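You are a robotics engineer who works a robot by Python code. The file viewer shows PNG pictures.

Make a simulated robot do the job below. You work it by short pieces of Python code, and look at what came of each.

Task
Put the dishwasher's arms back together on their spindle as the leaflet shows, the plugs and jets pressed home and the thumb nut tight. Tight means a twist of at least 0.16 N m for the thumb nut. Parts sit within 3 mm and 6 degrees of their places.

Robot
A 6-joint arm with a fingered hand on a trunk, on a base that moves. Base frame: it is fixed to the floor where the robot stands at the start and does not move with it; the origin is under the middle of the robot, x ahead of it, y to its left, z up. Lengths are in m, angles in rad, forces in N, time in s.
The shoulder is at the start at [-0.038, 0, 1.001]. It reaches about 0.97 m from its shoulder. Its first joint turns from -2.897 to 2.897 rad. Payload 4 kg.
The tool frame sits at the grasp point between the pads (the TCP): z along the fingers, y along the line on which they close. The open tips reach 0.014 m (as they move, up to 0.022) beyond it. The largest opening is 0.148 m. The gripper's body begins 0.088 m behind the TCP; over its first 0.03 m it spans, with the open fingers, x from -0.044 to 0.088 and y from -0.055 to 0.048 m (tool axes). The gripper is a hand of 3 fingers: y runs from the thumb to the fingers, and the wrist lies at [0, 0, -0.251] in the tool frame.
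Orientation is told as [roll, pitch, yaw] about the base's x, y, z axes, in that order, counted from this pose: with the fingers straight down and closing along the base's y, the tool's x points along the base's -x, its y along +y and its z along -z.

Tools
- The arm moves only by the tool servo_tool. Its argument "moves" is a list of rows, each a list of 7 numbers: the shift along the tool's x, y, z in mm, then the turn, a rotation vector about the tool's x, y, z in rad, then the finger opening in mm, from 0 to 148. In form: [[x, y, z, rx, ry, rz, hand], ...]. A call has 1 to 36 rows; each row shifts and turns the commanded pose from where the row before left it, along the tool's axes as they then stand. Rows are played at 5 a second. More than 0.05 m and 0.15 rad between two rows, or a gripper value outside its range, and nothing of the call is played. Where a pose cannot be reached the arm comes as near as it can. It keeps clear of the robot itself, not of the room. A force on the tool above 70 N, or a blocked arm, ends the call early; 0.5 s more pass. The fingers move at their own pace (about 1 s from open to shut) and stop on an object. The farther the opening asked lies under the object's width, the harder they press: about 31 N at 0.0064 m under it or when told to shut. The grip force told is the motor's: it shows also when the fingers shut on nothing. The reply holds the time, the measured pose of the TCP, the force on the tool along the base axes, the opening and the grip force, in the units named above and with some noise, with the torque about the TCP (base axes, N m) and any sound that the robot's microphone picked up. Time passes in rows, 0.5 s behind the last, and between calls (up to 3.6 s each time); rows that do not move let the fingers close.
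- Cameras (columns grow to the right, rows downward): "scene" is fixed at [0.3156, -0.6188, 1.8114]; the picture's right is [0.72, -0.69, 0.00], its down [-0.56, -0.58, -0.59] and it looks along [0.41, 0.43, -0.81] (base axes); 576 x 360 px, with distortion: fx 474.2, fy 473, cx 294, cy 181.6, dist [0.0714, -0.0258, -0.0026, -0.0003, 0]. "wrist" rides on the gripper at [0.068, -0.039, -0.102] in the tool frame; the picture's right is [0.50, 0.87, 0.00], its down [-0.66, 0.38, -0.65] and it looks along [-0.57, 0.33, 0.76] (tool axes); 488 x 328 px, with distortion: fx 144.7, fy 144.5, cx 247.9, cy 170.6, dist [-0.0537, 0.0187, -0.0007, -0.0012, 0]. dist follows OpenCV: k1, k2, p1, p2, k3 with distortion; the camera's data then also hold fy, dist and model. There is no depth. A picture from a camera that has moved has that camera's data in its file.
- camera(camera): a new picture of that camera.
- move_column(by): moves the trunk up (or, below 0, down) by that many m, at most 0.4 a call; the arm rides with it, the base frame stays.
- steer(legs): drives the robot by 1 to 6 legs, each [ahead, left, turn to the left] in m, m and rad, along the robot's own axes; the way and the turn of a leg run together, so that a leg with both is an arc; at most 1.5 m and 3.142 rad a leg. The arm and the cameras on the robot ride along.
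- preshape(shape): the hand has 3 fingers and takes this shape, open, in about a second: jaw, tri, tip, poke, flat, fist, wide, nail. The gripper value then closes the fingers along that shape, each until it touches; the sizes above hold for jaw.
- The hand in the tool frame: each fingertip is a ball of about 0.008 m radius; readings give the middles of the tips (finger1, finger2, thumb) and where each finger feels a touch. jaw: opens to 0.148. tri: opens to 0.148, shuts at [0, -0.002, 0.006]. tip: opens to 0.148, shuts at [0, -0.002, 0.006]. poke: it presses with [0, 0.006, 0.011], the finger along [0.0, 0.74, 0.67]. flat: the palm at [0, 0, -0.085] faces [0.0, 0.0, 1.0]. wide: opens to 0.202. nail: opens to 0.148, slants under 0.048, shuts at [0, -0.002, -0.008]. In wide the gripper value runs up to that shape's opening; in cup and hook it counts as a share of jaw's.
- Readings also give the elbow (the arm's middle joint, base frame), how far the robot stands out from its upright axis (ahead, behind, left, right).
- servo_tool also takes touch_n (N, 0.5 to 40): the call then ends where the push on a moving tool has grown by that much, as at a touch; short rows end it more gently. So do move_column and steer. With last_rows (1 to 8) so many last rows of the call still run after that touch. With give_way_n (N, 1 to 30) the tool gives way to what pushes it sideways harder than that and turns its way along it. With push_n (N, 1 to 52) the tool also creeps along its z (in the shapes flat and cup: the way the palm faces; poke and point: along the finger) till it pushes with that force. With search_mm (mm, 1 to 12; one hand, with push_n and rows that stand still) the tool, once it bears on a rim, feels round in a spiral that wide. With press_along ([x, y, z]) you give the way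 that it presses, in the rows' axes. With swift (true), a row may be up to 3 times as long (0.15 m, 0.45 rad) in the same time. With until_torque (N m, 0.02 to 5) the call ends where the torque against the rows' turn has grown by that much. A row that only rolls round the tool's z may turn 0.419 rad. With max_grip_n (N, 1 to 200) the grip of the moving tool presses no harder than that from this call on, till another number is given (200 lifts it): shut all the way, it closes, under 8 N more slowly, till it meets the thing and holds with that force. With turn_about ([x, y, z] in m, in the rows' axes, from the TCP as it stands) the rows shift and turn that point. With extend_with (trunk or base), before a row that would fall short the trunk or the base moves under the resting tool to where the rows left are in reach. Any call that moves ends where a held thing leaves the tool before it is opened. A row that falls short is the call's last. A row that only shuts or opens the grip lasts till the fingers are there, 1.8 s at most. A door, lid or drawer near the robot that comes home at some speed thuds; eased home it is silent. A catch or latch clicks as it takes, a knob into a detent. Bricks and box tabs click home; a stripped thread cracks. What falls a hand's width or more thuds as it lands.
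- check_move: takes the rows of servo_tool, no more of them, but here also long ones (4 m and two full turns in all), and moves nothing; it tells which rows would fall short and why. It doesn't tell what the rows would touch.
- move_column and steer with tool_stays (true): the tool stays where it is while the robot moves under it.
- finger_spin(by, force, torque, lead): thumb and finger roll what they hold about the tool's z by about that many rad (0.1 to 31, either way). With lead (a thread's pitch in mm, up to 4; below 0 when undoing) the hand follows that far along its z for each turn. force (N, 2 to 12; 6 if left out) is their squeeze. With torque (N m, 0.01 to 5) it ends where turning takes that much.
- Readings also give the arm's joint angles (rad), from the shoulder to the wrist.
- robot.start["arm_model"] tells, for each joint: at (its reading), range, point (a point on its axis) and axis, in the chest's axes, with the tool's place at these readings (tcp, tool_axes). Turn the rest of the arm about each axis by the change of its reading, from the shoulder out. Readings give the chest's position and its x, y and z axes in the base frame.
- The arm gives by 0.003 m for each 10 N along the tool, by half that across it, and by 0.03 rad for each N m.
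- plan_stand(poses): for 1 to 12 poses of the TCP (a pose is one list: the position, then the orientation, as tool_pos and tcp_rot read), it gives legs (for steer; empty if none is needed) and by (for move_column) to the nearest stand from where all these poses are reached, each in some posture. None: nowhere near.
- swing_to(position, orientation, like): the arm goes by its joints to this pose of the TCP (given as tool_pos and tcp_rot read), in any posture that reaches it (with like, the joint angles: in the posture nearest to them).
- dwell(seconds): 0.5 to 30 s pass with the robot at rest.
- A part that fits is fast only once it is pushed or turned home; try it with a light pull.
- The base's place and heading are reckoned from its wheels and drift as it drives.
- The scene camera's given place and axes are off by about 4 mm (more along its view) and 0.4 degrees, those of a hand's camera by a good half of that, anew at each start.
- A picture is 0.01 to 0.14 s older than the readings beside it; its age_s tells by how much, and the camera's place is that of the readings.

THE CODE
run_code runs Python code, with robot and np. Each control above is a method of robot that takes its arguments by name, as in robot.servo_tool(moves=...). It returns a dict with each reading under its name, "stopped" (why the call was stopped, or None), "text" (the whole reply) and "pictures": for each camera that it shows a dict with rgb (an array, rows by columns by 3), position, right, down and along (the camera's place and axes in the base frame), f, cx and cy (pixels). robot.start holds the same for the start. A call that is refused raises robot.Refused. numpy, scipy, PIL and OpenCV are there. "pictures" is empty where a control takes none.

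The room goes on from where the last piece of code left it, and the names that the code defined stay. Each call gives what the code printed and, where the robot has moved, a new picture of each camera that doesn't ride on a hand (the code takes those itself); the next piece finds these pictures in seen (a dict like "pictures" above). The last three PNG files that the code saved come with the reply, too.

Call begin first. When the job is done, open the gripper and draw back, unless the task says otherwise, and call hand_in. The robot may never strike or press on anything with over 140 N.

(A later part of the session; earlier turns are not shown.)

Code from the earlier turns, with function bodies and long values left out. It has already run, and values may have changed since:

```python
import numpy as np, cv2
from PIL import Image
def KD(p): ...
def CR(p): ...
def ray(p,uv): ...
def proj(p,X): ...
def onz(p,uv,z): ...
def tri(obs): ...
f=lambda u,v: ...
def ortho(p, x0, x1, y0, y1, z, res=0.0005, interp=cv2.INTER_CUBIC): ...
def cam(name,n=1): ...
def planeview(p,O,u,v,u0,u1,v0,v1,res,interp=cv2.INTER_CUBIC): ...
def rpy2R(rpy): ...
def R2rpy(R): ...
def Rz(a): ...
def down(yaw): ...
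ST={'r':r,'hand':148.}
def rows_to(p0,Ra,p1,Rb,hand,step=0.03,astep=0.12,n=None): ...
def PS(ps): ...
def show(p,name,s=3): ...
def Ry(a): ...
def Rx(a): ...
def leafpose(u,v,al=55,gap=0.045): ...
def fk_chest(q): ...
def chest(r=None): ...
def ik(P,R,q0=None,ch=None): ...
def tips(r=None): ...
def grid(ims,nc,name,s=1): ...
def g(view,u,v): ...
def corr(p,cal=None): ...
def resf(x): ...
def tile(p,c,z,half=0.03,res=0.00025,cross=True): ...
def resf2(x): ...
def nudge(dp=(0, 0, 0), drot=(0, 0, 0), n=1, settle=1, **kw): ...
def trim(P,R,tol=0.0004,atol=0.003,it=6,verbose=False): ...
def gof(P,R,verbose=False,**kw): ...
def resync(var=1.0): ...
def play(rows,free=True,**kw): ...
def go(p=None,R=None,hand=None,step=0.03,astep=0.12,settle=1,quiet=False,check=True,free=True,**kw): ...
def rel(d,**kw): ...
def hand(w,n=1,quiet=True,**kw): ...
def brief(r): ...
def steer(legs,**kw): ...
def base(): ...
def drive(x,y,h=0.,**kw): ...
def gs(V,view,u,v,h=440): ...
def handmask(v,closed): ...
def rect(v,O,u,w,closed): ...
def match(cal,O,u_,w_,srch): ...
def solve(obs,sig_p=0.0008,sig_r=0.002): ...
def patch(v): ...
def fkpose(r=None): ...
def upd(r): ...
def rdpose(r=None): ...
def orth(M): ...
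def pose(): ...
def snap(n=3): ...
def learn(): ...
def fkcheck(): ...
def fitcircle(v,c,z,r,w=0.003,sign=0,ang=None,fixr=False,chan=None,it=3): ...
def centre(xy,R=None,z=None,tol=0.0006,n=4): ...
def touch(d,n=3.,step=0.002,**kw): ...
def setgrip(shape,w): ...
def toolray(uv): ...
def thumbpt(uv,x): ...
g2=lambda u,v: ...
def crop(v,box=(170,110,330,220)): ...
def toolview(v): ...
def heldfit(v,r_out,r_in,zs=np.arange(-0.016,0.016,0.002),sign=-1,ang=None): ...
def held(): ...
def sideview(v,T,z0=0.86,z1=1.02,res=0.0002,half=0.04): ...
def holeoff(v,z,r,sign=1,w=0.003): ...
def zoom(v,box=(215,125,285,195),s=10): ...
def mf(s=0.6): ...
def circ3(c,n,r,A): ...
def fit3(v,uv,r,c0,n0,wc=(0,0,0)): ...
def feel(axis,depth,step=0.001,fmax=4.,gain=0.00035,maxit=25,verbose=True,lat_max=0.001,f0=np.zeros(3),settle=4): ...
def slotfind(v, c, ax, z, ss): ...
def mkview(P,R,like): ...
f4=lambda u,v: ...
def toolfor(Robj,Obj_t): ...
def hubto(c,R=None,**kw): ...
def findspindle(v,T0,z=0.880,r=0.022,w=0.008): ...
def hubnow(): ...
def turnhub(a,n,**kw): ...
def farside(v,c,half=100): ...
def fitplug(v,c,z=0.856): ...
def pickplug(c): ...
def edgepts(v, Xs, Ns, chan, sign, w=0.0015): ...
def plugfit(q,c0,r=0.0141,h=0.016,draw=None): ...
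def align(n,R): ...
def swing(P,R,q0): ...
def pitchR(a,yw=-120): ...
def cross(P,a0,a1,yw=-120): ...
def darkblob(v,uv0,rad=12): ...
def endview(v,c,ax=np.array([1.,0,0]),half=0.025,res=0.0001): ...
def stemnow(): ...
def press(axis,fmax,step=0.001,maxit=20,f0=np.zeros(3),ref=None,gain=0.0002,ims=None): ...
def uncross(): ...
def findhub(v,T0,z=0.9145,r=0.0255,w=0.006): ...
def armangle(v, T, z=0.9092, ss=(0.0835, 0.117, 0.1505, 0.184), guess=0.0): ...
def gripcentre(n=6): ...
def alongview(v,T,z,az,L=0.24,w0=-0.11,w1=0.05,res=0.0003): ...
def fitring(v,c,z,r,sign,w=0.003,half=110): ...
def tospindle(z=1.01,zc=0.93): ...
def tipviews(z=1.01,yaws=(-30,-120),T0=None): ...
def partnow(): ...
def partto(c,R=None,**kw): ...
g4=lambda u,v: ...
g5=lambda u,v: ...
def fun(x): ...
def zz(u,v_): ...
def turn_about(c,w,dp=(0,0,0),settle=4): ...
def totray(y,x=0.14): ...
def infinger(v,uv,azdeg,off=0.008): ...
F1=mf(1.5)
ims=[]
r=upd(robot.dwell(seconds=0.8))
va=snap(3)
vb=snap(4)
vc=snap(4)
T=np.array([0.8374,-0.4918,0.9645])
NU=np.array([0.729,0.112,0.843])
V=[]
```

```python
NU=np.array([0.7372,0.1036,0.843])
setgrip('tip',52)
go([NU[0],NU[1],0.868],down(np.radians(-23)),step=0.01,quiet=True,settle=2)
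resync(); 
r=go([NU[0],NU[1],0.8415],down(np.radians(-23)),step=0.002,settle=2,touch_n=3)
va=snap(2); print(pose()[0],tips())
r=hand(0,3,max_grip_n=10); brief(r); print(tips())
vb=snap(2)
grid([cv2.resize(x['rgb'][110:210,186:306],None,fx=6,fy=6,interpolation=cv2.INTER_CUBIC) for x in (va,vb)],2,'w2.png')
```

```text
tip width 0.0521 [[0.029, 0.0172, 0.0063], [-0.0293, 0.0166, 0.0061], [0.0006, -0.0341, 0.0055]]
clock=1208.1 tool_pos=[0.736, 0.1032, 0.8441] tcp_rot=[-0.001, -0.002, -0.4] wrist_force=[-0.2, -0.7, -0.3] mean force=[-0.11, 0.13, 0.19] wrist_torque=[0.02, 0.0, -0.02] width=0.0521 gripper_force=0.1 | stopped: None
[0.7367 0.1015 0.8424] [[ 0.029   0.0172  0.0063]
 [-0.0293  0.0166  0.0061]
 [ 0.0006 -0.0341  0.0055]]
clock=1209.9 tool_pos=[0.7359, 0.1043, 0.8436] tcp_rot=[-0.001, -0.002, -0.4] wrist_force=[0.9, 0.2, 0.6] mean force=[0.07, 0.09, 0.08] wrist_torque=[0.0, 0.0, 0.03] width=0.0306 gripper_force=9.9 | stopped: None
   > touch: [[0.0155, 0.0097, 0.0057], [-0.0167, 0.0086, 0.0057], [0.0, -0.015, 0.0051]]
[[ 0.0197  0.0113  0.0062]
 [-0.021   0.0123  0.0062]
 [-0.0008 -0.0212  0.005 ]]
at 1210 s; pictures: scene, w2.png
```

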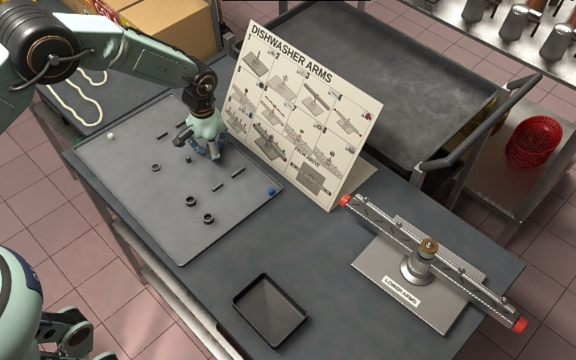

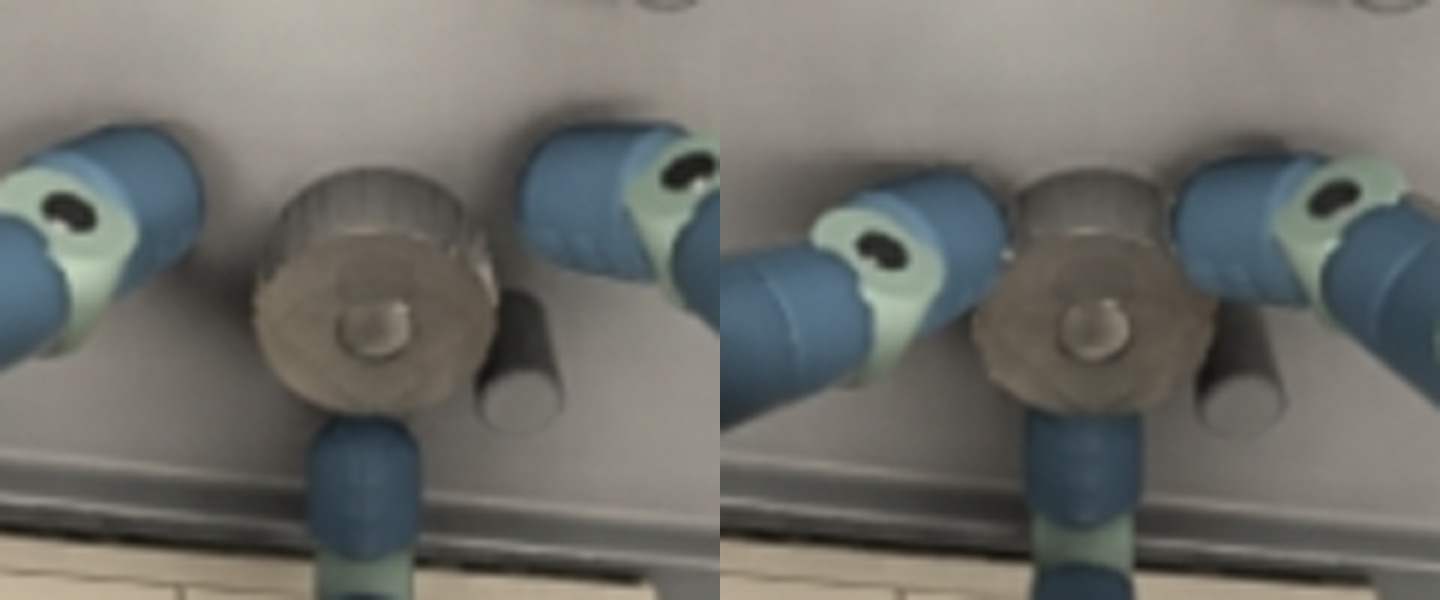

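```python
Pg=pose()[0]; print(Pg); resync()
r=rel([0,0,0.03],step=0.004,settle=2); 
gc=gripcentre(8)
vn=snap(3)
rel([0,0,0.05],step=0.015,quiet=True)
tospindle(1.02,0.92); print(held())
V=tipviews(1.025,(-120,-30)); print(held())
for x in V: print(fitcircle(x,T,0.9485,0.017,w=0.008,chan=[1,0,-1],sign=-1,it=5))
grid([cv2.resize(x['rgb'][100:200,196:296],None,fx=6,fy=6,interpolation=cv2.INTER_CUBIC) for x in (vn,V[0],V[1])],3,'w2.png')
```

```text
[0.7373 0.1016 0.8424]
clock=1212.0 tool_pos=[0.7363, 0.1035, 0.8709] tcp_rot=[-0.001, -0.002, -0.4] wrist_force=[0.2, -0.7, -1.5] mean force=[-0.26, -0.39, -1.21] wrist_torque=[0.02, 0.0, 0.01] width=0.0306 gripper_force=10.0 | stopped: None
   > touch: [[0.0158, 0.0092, 0.0057], [-0.0159, 0.0091, 0.0048], [0.0011, -0.0152, 0.0051]]
  grip centre [-0.28  2.63] r 17.6 z [5.9 6.  4.8]
dt 5.5 base [0.1524, -0.4926, -0.005] [0.53, 0.26, 0.348, 0.26] [-0.309, 0.008]
clock=1225.2 tool_pos=[0.6242, -0.4885, 0.9207] tcp_rot=[0.001, 0.0, -1.047] wrist_force=[0.6, 0.7, -0.4] wrist_torque=[0.06, -0.03, 0.0] width=0.0305 gripper_force=10.4 | stopped: None
   > touch: [[0.0158, 0.0088, 0.0056], [-0.0157, 0.0096, 0.0063], [0.0004, -0.0143, 0.0042]]
dt 1.4 base [0.1646, -0.4804, 0.001] [0.531, 0.26, 0.349, 0.26] [-0.309, 0.008]
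clock=1226.6 tool_pos=[0.6335, -0.4709, 0.9199] tcp_rot=[0.001, 0.002, -1.044] wrist_force=[-0.4, -1.2, -0.5] wrist_torque=[-0.06, -0.03, -0.01] width=0.0305 gripper_force=10.3 | stopped: None
   > touch: [[0.0158, 0.0097, 0.006], [-0.016, 0.0087, 0.0063], [-0.0007, -0.0156, 0.0052]]
(0.0305, 10.4, [[0.0165, 0.0089, 0.0059], [-0.0164, 0.0089, 0.0065], [0.0, -0.0153, 0.0047]])
(0.0306, 9.8, [[0.0151, 0.0095, 0.0052], [-0.0166, 0.0093, 0.0063], [-0.0006, -0.0151, 0.0063]])
(array([ 0.8428, -0.4923,  0.9485]), np.float64(0.016878182911963083), 0.00019127020829837367)
(array([ 0.8436, -0.4926,  0.9485]), np.float64(0.016514847462876053), 0.0002603764195363012)
at 1235 s; pictures: scene, t.png, w2.png
```

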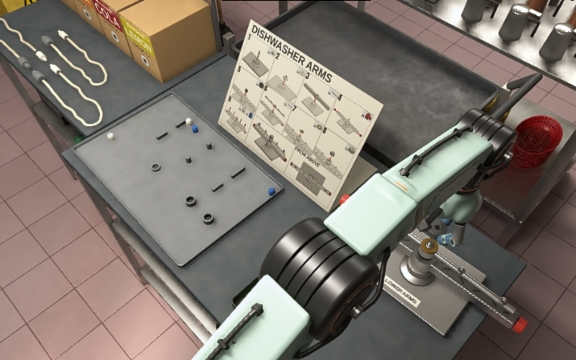

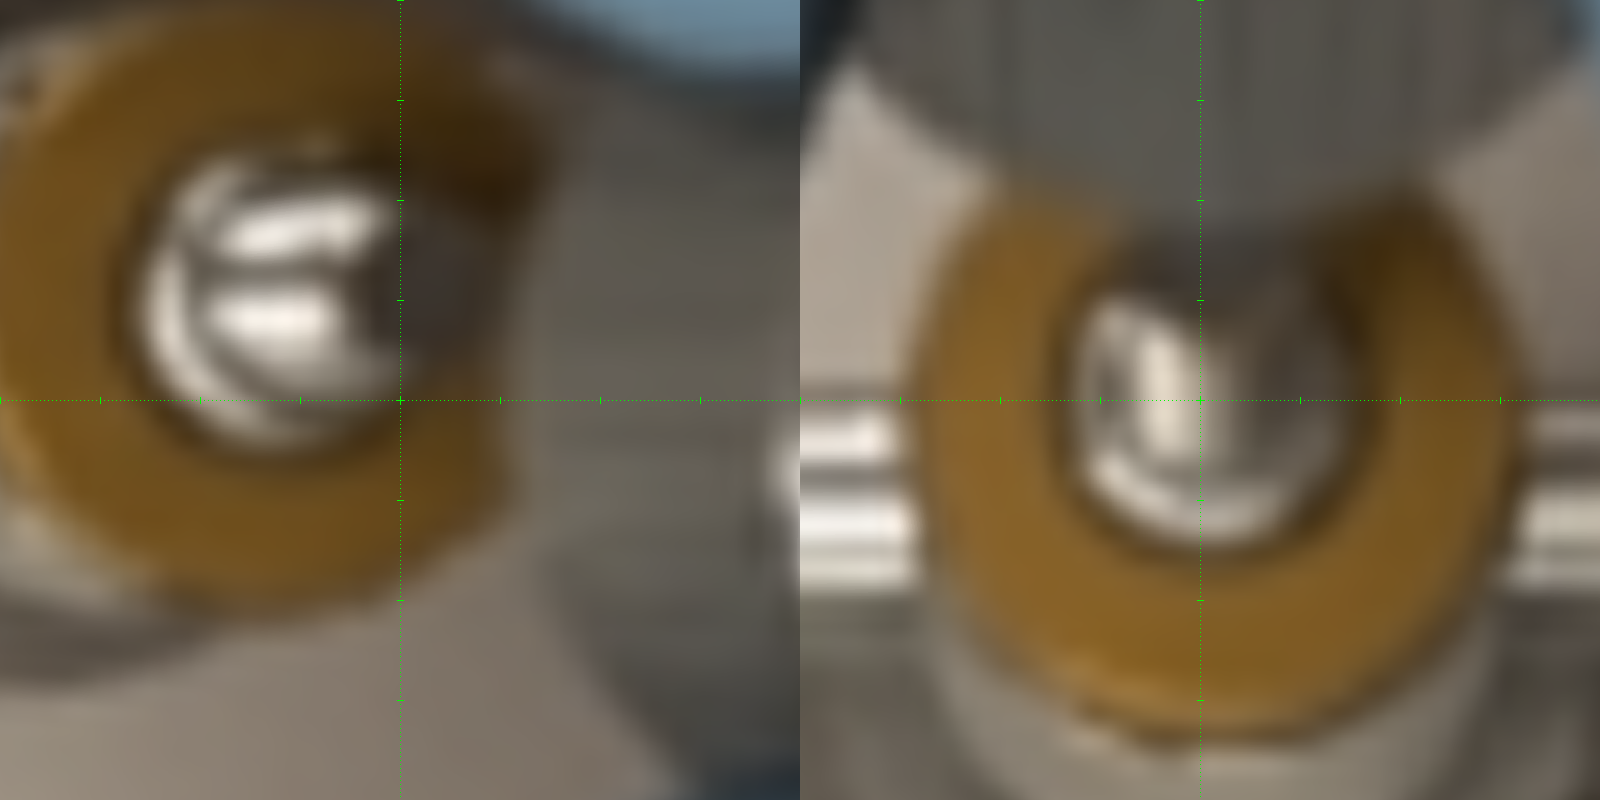

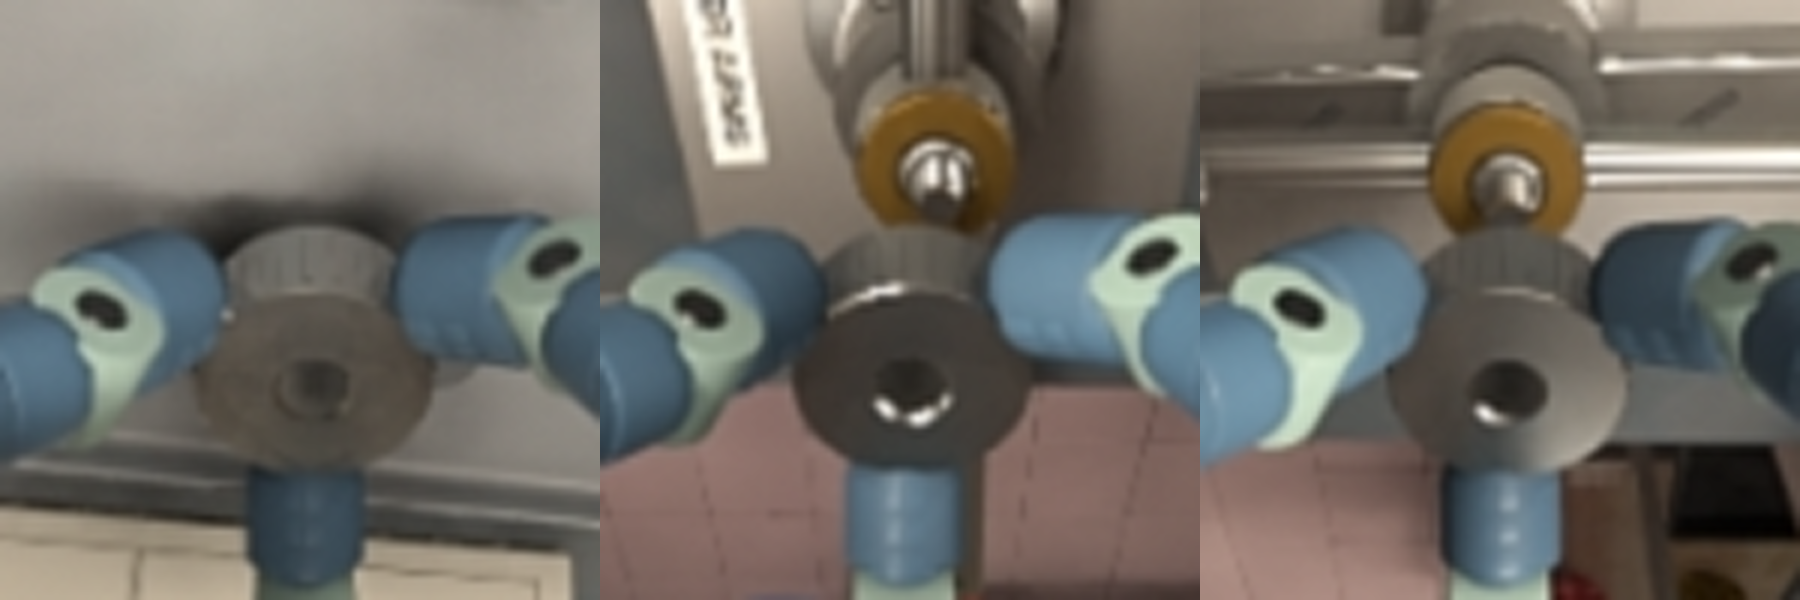

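```python
T=np.array([0.8428,-0.4926,0.9645])
Rn=down(np.radians(-30)); nut_t=np.array([-0.0003,0.0026,0.0184])
def nutnow(): P,R=pose(); return P+R@nut_t
go(np.array([T[0],T[1],0.970])-Rn@nut_t,Rn,step=0.008,quiet=True,settle=3)
for i in range(2):
    e=np.array([T[0],T[1],0])-nutnow(); e[2]=0; print(nutnow())
    if np.linalg.norm(e)>0.0006: nudge(e,settle=3); resync()
F1=mf(1.2); print(F1,nutnow())
va=snap(3)
for i in range(14):
    r=nudge((0,0,-0.001),settle=4); F=np.array(r['mean force'])-F1
    print(nutnow(),np.round(F,1),r['width'])
    if F[2]>2.5 or np.linalg.norm(F[:2])>2: break
resync(); vb=snap(3)
grid([cv2.resize(x['rgb'][100:200,196:296],None,fx=7,fy=7,interpolation=cv2.INTER_CUBIC) for x in (va,vb)],2,'w2.png')
```

```text
[ 0.841  -0.4928  0.9682]
[ 0.8437 -0.4928  0.9692]
[-0.02 -0.02 -0.94] [ 0.8437 -0.4928  0.9692]
[ 0.8436 -0.4942  0.9682] [ 0.1  0.1 -0.1] 0.0299
[ 0.8432 -0.4942  0.9668] [ 0.4  0.  -0.3] 0.0299
[ 0.8434 -0.4928  0.965 ] [ 0.1  0.  -0. ] 0.0292
[ 0.8436 -0.4928  0.9644] [-0.1 -0.1 -0.4] 0.0292
[ 0.8436 -0.4928  0.9644] [ 0.1 -0.1 -0. ] 0.03
[ 0.8434 -0.4928  0.9627] [-0.   0.2  0.3] 0.03
[ 0.8435 -0.4928  0.9627] [-0.   0.1  0.6] 0.0302
[ 0.8441 -0.4929  0.963 ] [0.5 0.4 2.8] 0.0302
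at 1249 s; pictures: scene, w2.png
```

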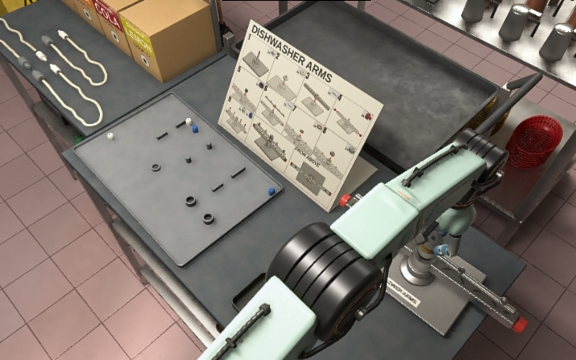

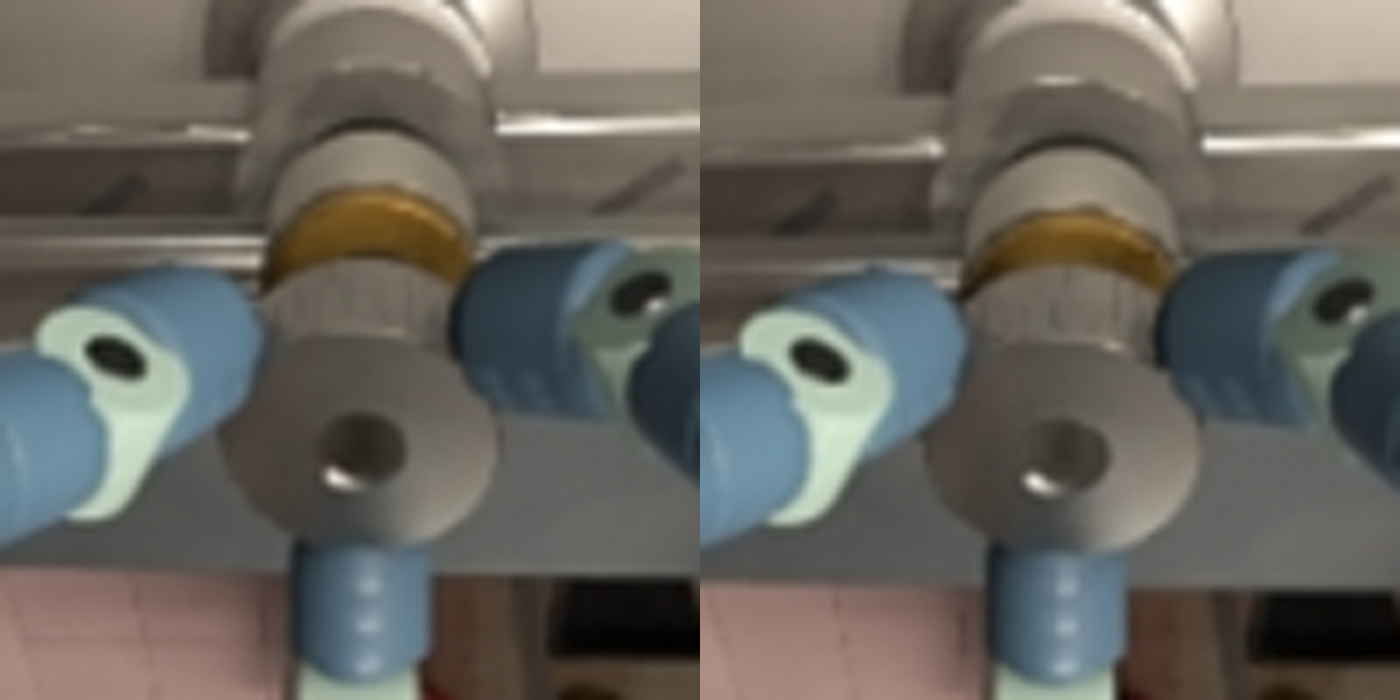

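```python
for d in [(-1,0),(-1,0),(-1,0),(1,0),(1,0),(1,0),(1,0),(1,0),(-1,0),(-1,0),(-1,0),(0,1),(0,1),(0,-1),(0,-1),(0,-1),(0,-1),(0,1),(0,1)]:
    r=nudge((d[0]*0.001,d[1]*0.001,0),settle=4); F=np.array(r['mean force'])-F1
    print(d,np.round(nutnow()*1000,1),np.round(F,1),r['wrist_torque'],r['width'])
    if np.linalg.norm(F)>9: break
resync()
```

```text
(-1, 0) [ 842.9 -492.8  961.5] [2.9 0.6 3.5] [0.03, -0.06, -0.02] 0.0301
(-1, 0) [ 842.1 -492.8  961.8] [4.  0.5 3.8] [0.01, -0.09, 0.0] 0.0301
(-1, 0) [ 842.2 -492.8  961.8] [4.4 0.1 4. ] [0.01, -0.07, 0.0] 0.0301
(1, 0) [ 842.1 -492.8  961.8] [4.  0.2 3.7] [0.03, -0.13, -0.01] 0.0296
(1, 0) [ 842.1 -493.4  961.1] [ 3.1 -0.6  3.3] [0.01, -0.04, -0.03] 0.0295
(1, 0) [ 843.6 -492.9  960.6] [ 0.2  0.  -0.1] [0.0, 0.01, -0.02] 0.0297
(1, 0) [ 844.8 -492.9  960.7] [-1.1  0.4 -0.3] [0.02, 0.05, -0.04] 0.0292
(1, 0) [ 845.2 -492.7  962.3] [-2.4  1.3 -0.9] [0.04, 0.03, 0.02] 0.029
(-1, 0) [ 844.5 -492.8  961.9] [-0.5  1.  -0.7] [0.01, 0.04, -0.02] 0.029
(-1, 0) [ 843.  -492.9  960.5] [0.8 0.4 0.1] [0.0, -0.03, 0.01] 0.029
(-1, 0) [ 842.6 -492.8  960.8] [2.6 0.3 0.7] [-0.01, -0.05, -0.04] 0.0289
(0, 1) [ 843.1 -492.   959.8] [ 1.7 -0.4  0.6] [0.01, -0.02, 0.0] 0.0293
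(0, 1) [ 843.6 -490.7  960.5] [ 0.9 -1.1 -0.4] [0.0, -0.02, 0.0] 0.0293
(0, -1) [ 843.  -491.4  961.1] [ 1.3 -0.2 -0.3] [0.01, -0.05, 0.04] 0.0294
(0, -1) [ 843.2 -492.8  960.9] [ 1.6  0.7 -0. ] [0.0, -0.03, 0.01] 0.03
(0, -1) [ 843.3 -492.3  961.1] [ 1.   2.2 -0.3] [0.04, -0.02, 0.01] 0.0298
(0, -1) [ 843.1 -493.7  961.2] [ 1.7  4.  -0.8] [0.02, -0.06, 0.03] 0.0297
(0, 1) [ 842.6 -493.7  960.8] [ 1.8  2.7 -0.8] [0.03, -0.02, 0.02] 0.0297
(0, 1) [ 843.1 -492.8  961.8] [ 0.5  1.4 -0.6] [-0.03, -0.01, 0.01] 0.0297
at 1270 s; pictures: scene
```

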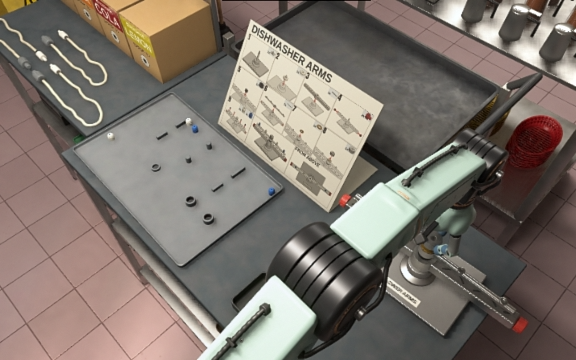

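```python
r=feel([0,0,-1],0.014,step=0.001,fmax=3.5,maxit=12,f0=F1)
print(nutnow(), r['tcp_rot'], r['joint angles'])
vb=snap(3)
grid([cv2.resize(x['rgb'][100:200,196:296],None,fx=7,fy=7,interpolation=cv2.INTER_CUBIC) for x in (va,vb)],2,'w2.png')
```

```text
[ 0.2  0.4 -1. ] [ 0.8415 -0.495   0.9789] [0.4 0.4 0.2] 0.0297 10.3 []
   [ 0.2  0.1 -1. ] [ 0.8413 -0.495   0.9762] [-0.3  0.5 -0.3] 0.0297 9.7 []
   [-0.1  0.2 -1. ] [ 0.8417 -0.494   0.9763] [ 0.6 -0.1 -0.3] 0.0298 9.6 []
   [ 0.2 -0.  -1. ] [ 0.8422 -0.4941  0.974 ] [ 1.3 -0.1 -0.3] 0.0298 10.2 []
   [ 0.5 -0.  -1. ] [ 0.8425 -0.4941  0.9741] [0.6 0.1 0.6] 0.0294 10.0 []
   [ 0.2  0.  -0.9] [ 0.8425 -0.4941  0.9741] [ 0.2 -0.3  0.4] 0.0294 9.6 []
   [ 0.   0.  -0.9] [ 0.8421 -0.4941  0.9736] [0.1 0.  3. ] 0.0295 10.0 []
   [ 0.   0.  -0.2] [ 0.8421 -0.4941  0.9736] [ 0.7 -0.   3.2] 0.0295 10.3 []
   [ 0.2 -0.  -0.1] [ 0.8421 -0.4941  0.9735] [ 0.5 -0.2  3.2] 0.0295 10.4 []
   [ 0.2 -0.1 -0.1] [ 0.8421 -0.4941  0.9735] [ 0.6 -0.2  3.3] 0.0295 9.9 []
   [ 0.2 -0.1 -0.1] [ 0.8424 -0.4943  0.974 ] [-0.9 -1.1  3. ] 0.0295 10.3 []
   [-0.3 -0.4 -0.1] [ 0.8419 -0.4941  0.9738] [-0.1 -0.4  5.2] 0.0295 9.2 []
[ 0.8435 -0.492   0.9553] [-0.001, -0.002, -0.517] [0.026, 1.005, 0.0, 0.82, 0.0, 1.234, -1.077]
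at 1284 s; pictures: scene, w2.png
```

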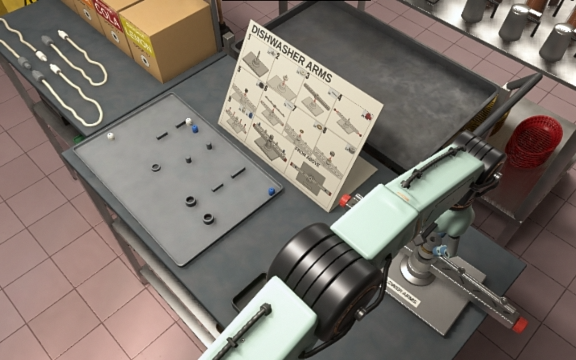

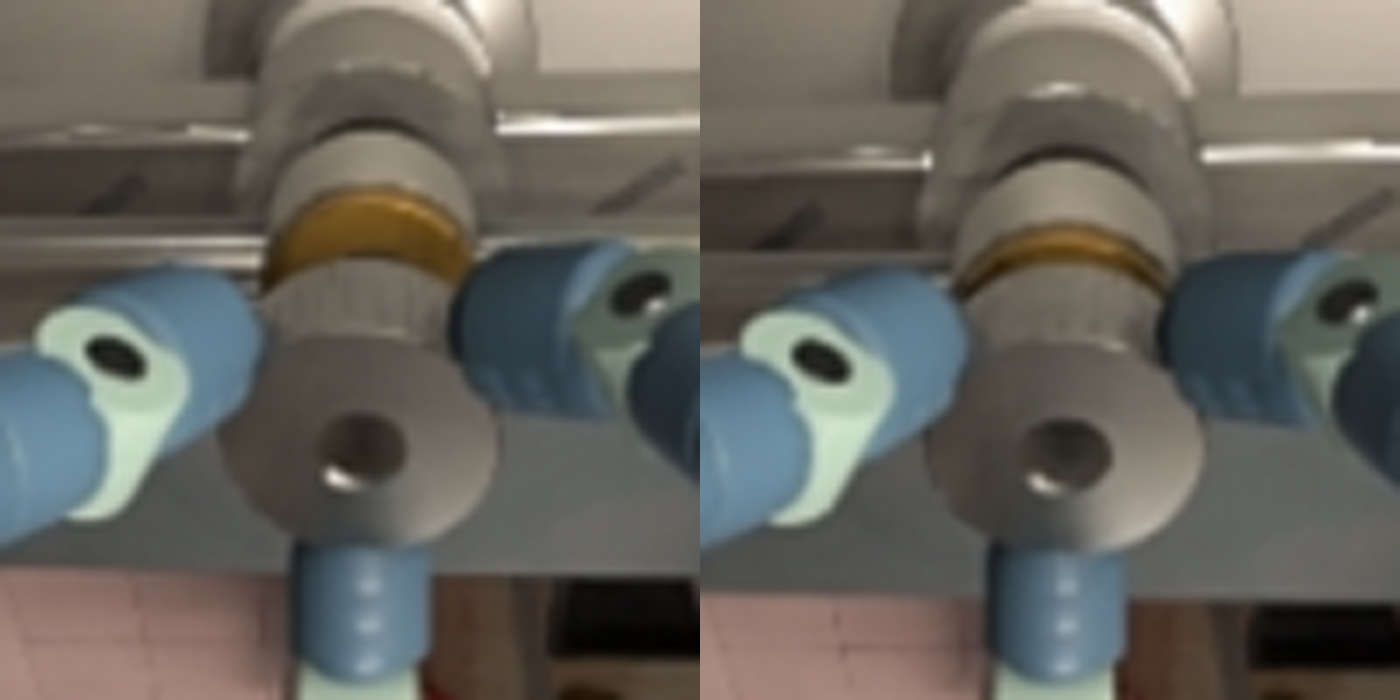

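```python
T=np.array([0.8435,-0.492,0.9645])
nudge((0,0,0.0008),settle=2)
r=hand(46,2); r=upd(robot.dwell(seconds=0.6)); print(held(),r['mean force']); F2=np.array(r['mean force'])
resync()
go([T[0],T[1],0.9725],down(np.radians(-30)),step=0.002,quiet=True,settle=3); print(pose()[0])
va=snap(3)
r=hand(0,3,max_grip_n=6); brief(r)
gc=gripcentre(4); print(mf(1.)-F2)
r=upd(robot.finger_spin(by=3.0,force=6,torque=0.12,lead=1.5)); print(r['text']); resync(); print(pose()[0])
vb=snap(3)
grid([cv2.resize(x['rgb'][100:200,196:296],None,fx=7,fy=7,interpolation=cv2.INTER_CUBIC) for x in (va,vb)],2,'w2.png')
```

```text
(0.0459, 0.1, None) [-0.06, 0.09, 0.09]
[ 0.8424 -0.4927  0.9717]
clock=1289.5 tool_pos=[0.8429, -0.4924, 0.9712] tcp_rot=[-0.003, 0.0, -0.527] wrist_force=[-0.5, 0.6, 0.1] mean force=[0.05, 0.03, 0.07] wrist_torque=[0.01, -0.03, 0.03] width=0.0317 gripper_force=5.8 | stopped: None
   > touch: [[0.014, 0.0086, 0.006], [-0.016, 0.0081, 0.0059], [0.0002, -0.0176, 0.0059]]
  grip centre [-0.22  0.7 ] r 17.45 z [5.9 5.9 6. ]
[-0.46  0.01 -0.13]
clock: 1301.0
tool_pos: [0.8431, -0.4925, 0.9718]
tcp_rot: [-0.002, 0.0, 2.759]
wrist_force: [0.1, 0.6, 0.7]
mean force: [-0.11, 0.07, -0.56]
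wrist_torque: [0.0, -0.02, 0.0]
width: 0.0409
gripper_force: 0.1
shape: tip
fingertips: [[0.0254, 0.0149, 0.0051], [-0.0262, 0.0141, 0.0061], [-0.0002, -0.0293, 0.0058]]
joint angles: [0.024, 1.009, 0.0, 0.815, 0.003, 1.234, 1.929]
elbow: [0.5049, -0.487, 1.3015]
trunk travel left (down, up): [-0.309, 0.008]
robot x, y, heading: [0.1646, -0.4803, 0.001]
stands out: [0.786, 0.26, 0.35, 0.26]
chest position: [0.1245, -0.4775, 1.1646]
chest axes: [[0.9966, 0.0023, -0.0824], [-0.0023, 1.0, 0.0], [0.0824, 0.0002, 0.9966]]
fingers rolled: 3.002
strokes: 2
[ 0.843  -0.492   0.9724]
at 1301 s; pictures: scene, w2.png
```

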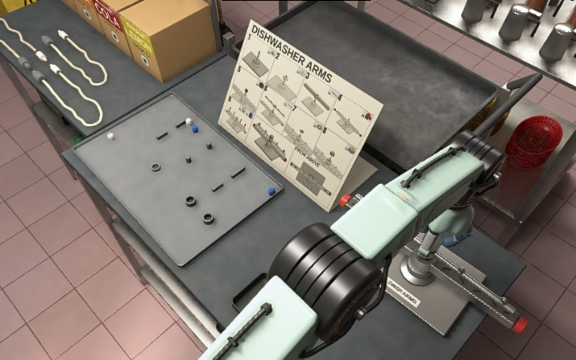

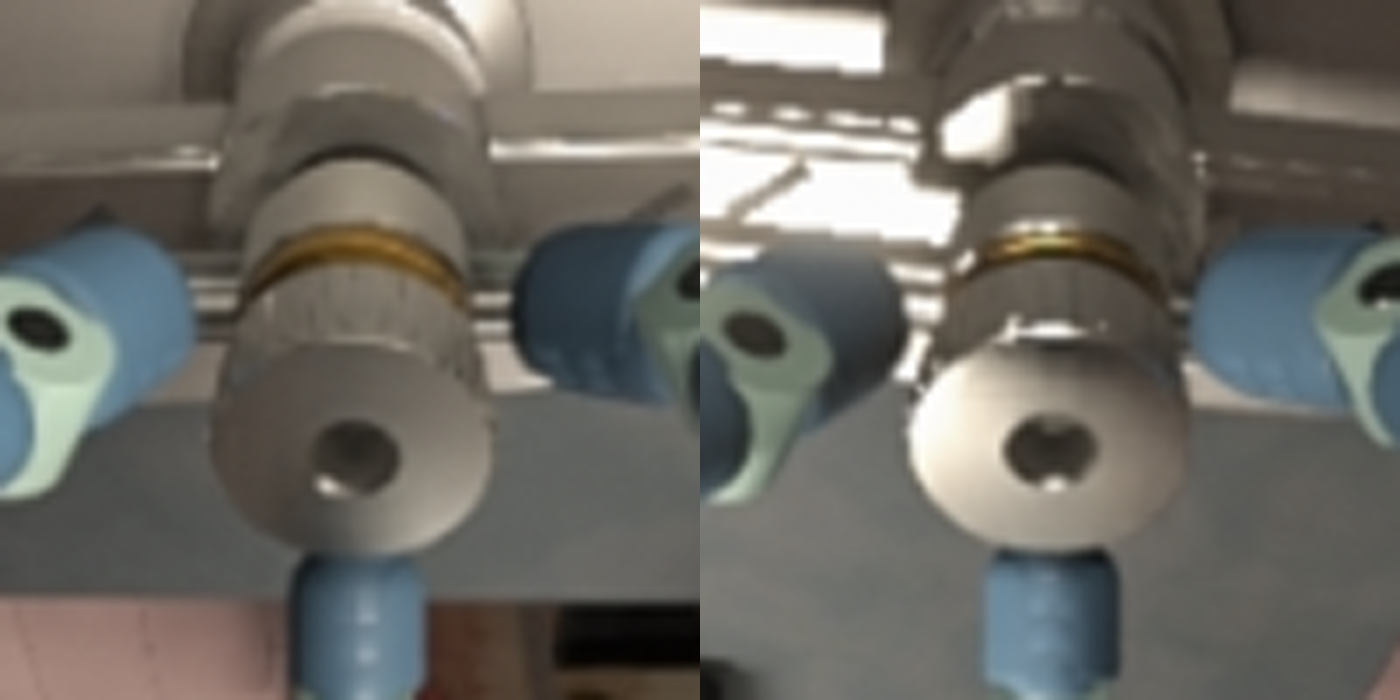

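```python
def yawnow():
    j=ST['r']['joint angles']; return -np.degrees(j[6]-j[0])-30-np.degrees(1.077+0.026)+base()[2]*57.3
def rollto(yaw,z=None,w=None,step=0.2):
    # unwind about the vertical by small rows, staying on the spindle axis
    y0=yawnow(); n=int(np.ceil(abs(yaw-y0)/80)); P=ST['cmd'][0]
    for k in range(1,n+1):
        go([T[0],T[1],P[2] if z is None else z],down(np.radians(y0+(yaw-y0)*k/n)),hand=w,astep=0.14,quiet=True,settle=2 if k==n else 0)
print(yawnow())
ST['hand']=41.; hand(52,2); resync()
rollto(-30,0.9725)
vb=snap(4); print(yawnow(),pose()[0])
def nutside(vs,name='w2.png'):
    grid([sideview(x,T,0.895,1.0,0.00012,0.025) for x in vs],len(vs),name)
nutside([va,vb])
```

```text
-202.28840477535164
-30.74484091318315 [ 0.8432 -0.4922  0.9713]
at 1309 s; pictures: scene, w2.png
```

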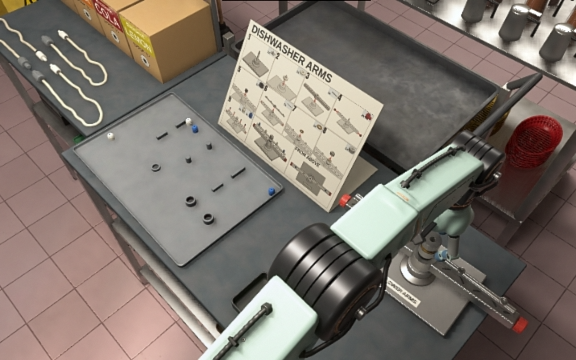

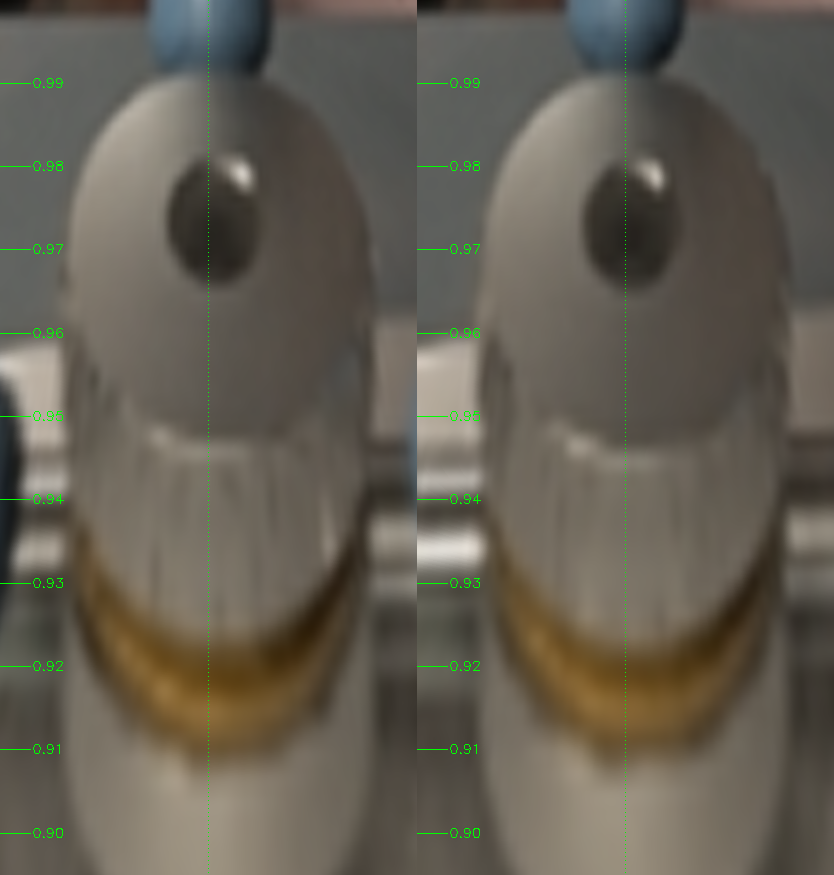

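```python
hand(44,1)
r=upd(robot.finger_spin(by=12.5,force=6,torque=0.12,lead=1.5)); brief(r); resync(); print(pose()[0],yawnow())
ST['hand']=r['width']*1000; hand(52,2); resync()
rollto(-30)
vc=snap(4); print(yawnow(),pose()[0])
nutside([va,vb,vc])
```

```text
clock=1359.0 tool_pos=[0.8426, -0.4926, 0.9683] tcp_rot=[-0.002, 0.004, 2.678] wrist_force=[0.5, -0.6, -0.5] mean force=[-0.22, -0.06, -0.14] wrist_torque=[0.01, 0.02, 0.01] width=0.0428 gripper_force=0.1 | stopped: None
   > fingers rolled: 12.497
   > strokes: 7
[ 0.8421 -0.4933  0.9677] -206.92936291591127
-30.343770456591567 [ 0.8427 -0.4923  0.9662]
at 1366 s; pictures: scene, w2.png
```

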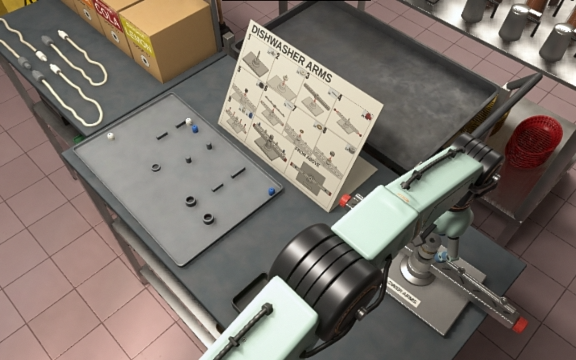

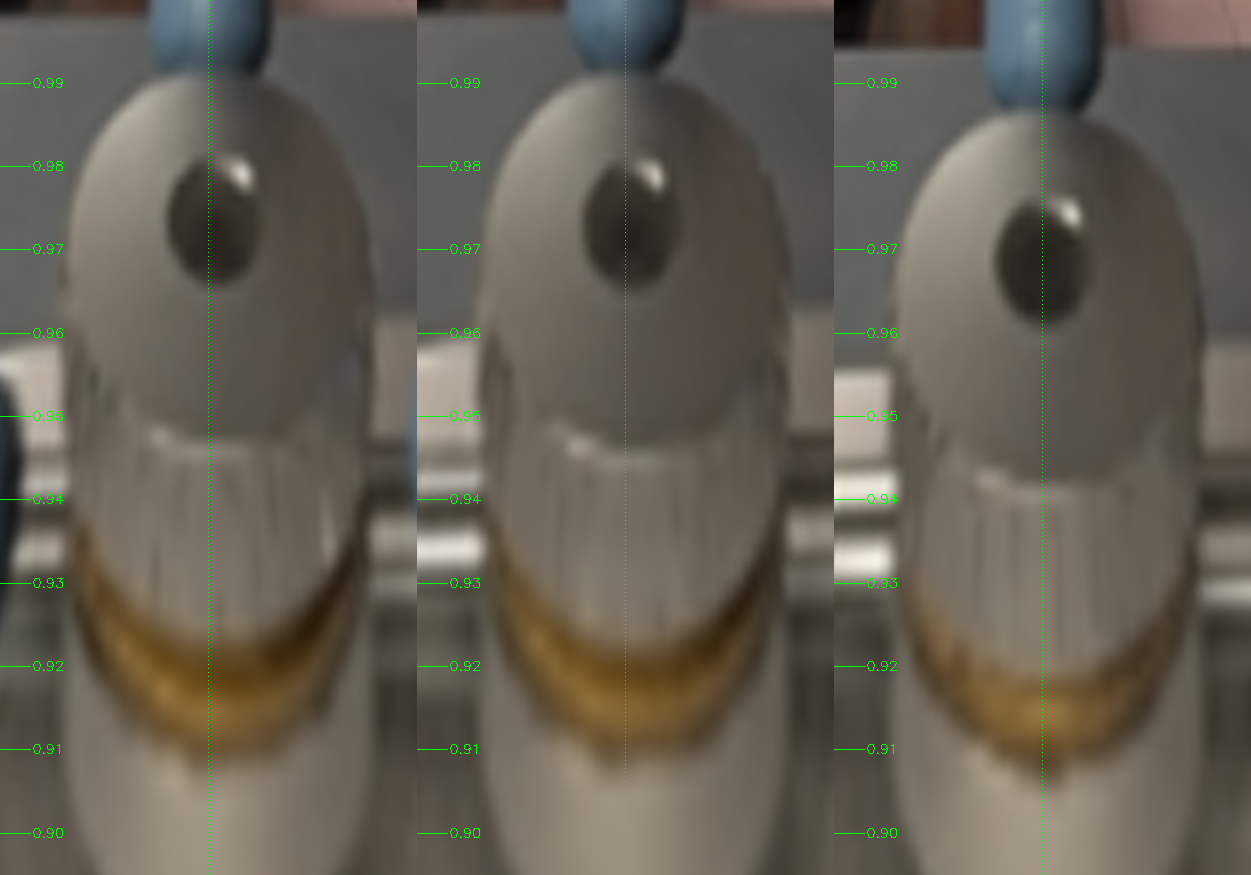

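```python
T[:2]=[0.8430,-0.4924]
go([T[0],T[1],0.9668],down(np.radians(-30)),quiet=True,settle=2)
hand(44,1)
r=upd(robot.finger_spin(by=9,force=8,torque=0.12,lead=2.0)); brief(r); resync(); print(pose()[0],yawnow())
ST['hand']=r['width']*1000; hand(52,2); resync()
rollto(-30)
vd=snap(4); print(yawnow(),pose()[0])
nutside([va,vc,vd])
a=alongview(vd,T,0.934,93.3,L=0.24,w0=-0.05,w1=0.05); c=alongview(vd,T,0.826,93.3,L=0.24,w0=-0.11,w1=0.0)
Image.fromarray(np.vstack([a,c])).save('w.png')
```

```text
clock=1396.2 tool_pos=[0.8426, -0.4929, 0.9643] tcp_rot=[0.007, 0.0, 3.042] wrist_force=[-0.6, 0.0, 0.4] mean force=[-0.18, 0.06, -0.15] wrist_torque=[-0.01, 0.0, 0.0] width=0.0448 gripper_force=0.1 | stopped: None
   > fingers rolled: 9.006
   > strokes: 4
[ 0.8434 -0.4918  0.9641] -186.76124852730632
-30.229178897565408 [ 0.8438 -0.4943  0.9648]
at 1402 s; pictures: scene, w2.png, w.png
```

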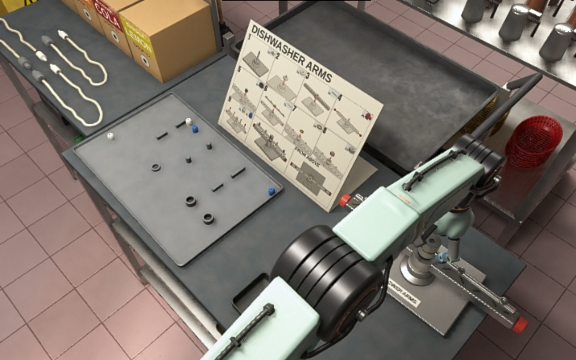

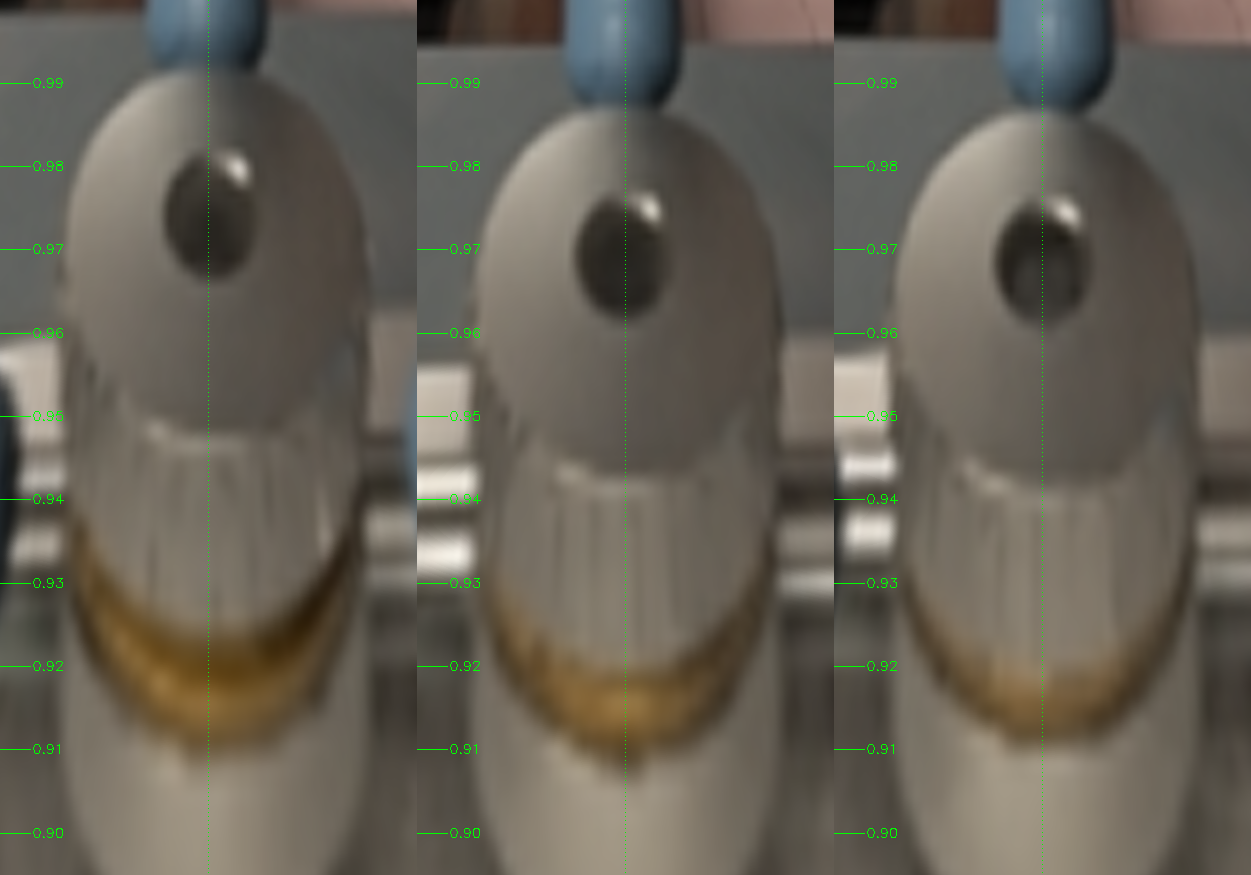

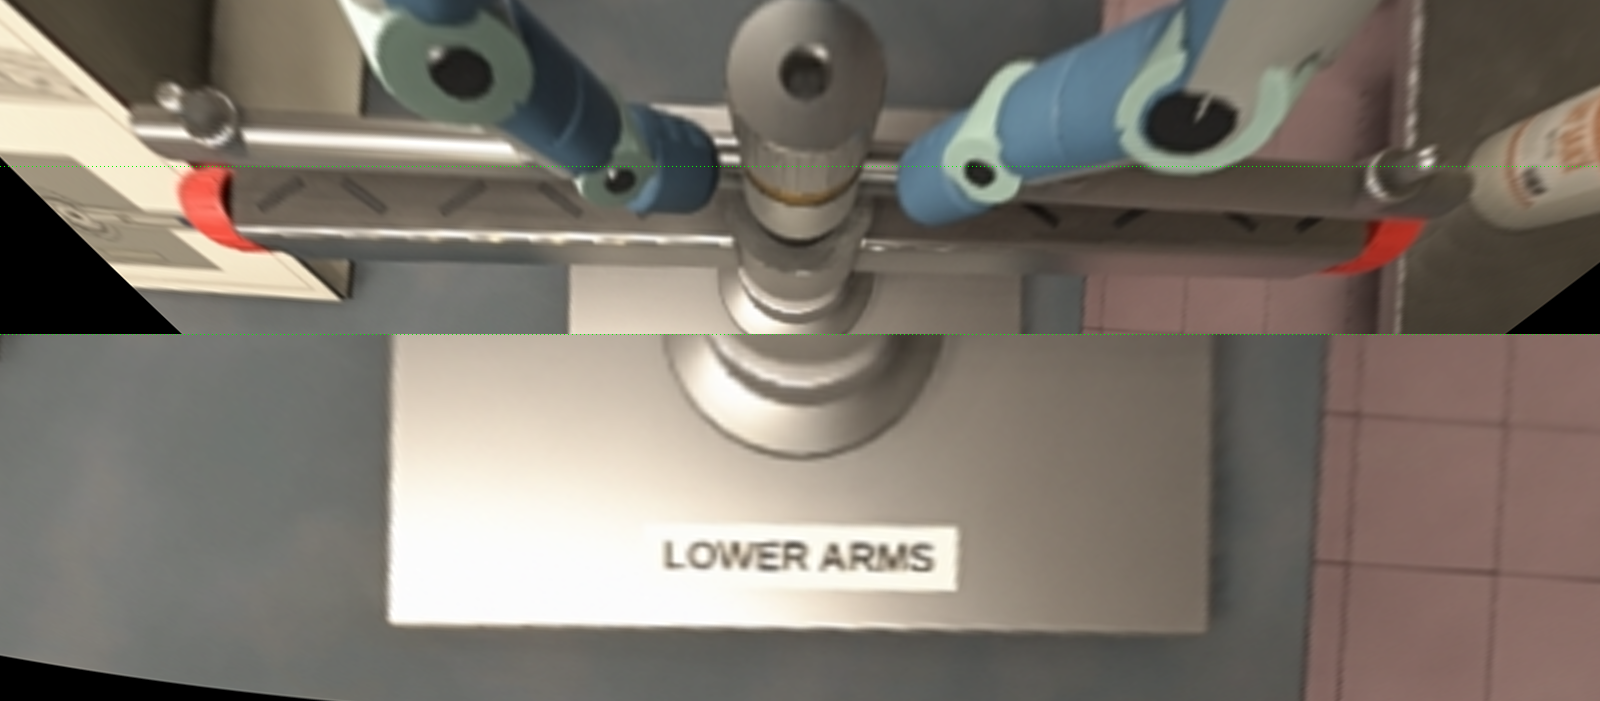

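```python
def mt(n=6):
    Q=[];Fs=[]
    for i in range(n):
        r=upd(robot.dwell(seconds=0.5)); Q.append(r['wrist_torque']); Fs.append(r['mean force'])
    return np.mean(Q,0),np.mean(Fs,0)
rollto(20,0.9655)
hand(44,1)
Q0,Fq0=mt(12); print(Q0,Fq0,pose()[0])
r=hand(0,3,max_grip_n=22); brief(r); gripcentre(3); print(mt(6))
def turn(a,n=4):
    r=upd(robot.servo_tool(moves=[[0,0,a*0.3,0,0,float(a),0.]]+[[0,0,0,0,0,0,0.]]*2)); 
    snd=[l for l in r['text'].split('\n') if 'heard' in l]
    Q,F=mt(n); print(round(yawnow(),1),np.round(Q-Q0,3),np.round(F-Fq0,1),pose()[0],ST['r']['width'],ST['r']['gripper_force'],snd,r['stopped']); return (Q-Q0)[2]
for i in range(24):
    tz=turn(0.14)
    if tz>0.09: break
resync()
```

```text
[-0.0033 -0.01   -0.01  ] [ 0.1408 -0.0483 -0.12  ] [ 0.843  -0.4919  0.9644]
clock=1412.4 tool_pos=[0.8431, -0.4927, 0.9647] tcp_rot=[0.002, 0.003, 0.346] wrist_force=[0.5, 0.0, -0.6] mean force=[0.17, -0.43, 0.07] wrist_torque=[-0.03, -0.02, 0.0] width=0.0306 gripper_force=15.4 | stopped: None
   > touch: [[0.0143, 0.0094, 0.005], [-0.0148, 0.009, 0.0052], [-0.0008, -0.0174, 0.0067]]
  grip centre [-0.15  0.49] r 17.39 z [4.9 5.1 6. ]
(array([-0.025 ,  0.0117,  0.0883]), array([-0.0583, -0.8483,  0.0733]))
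11.9 [ 0.008 -0.003  0.235] [1.9 1.6 0.1] [ 0.8433 -0.4932  0.964 ] 0.0302 21.4 [] None
at 1420 s; pictures: scene
```

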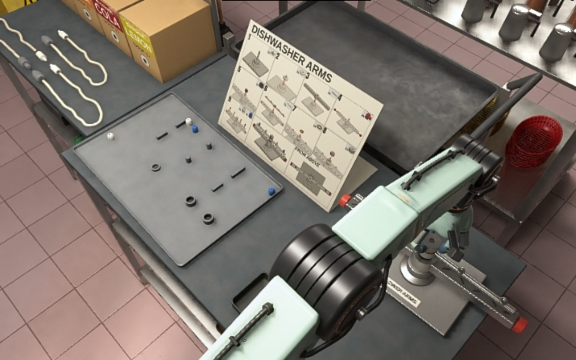

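```python
Q,F=mt(10); print(Q-Q0,F-Fq0)
ve=snap(4)
tz=turn(0.05,10)
vf=snap(4)
grid([cv2.resize(x['rgb'][120:190,211:281],None,fx=10,fy=10,interpolation=cv2.INTER_CUBIC) for x in (ve,vf)],2,'w2.png')
print(ST['r']['touch'],tips())
```

```text
[-0.0007 -0.009   0.249 ] [1.5012 2.1413 0.117 ]
9.0 [-0.008  0.009  0.245] [-1.4  0.  -2.6] [ 0.8435 -0.4922  0.9647] 0.0306 21.8 [] None
[[0.0151, 0.0091, 0.0051], [-0.0161, 0.0083, 0.0051], [0.0011, -0.0166, 0.0054]] [[ 0.0192  0.0111  0.0053]
 [-0.0198  0.0119  0.0044]
 [ 0.0001 -0.022   0.0056]]
at 1431 s; pictures: scene, w2.png
```

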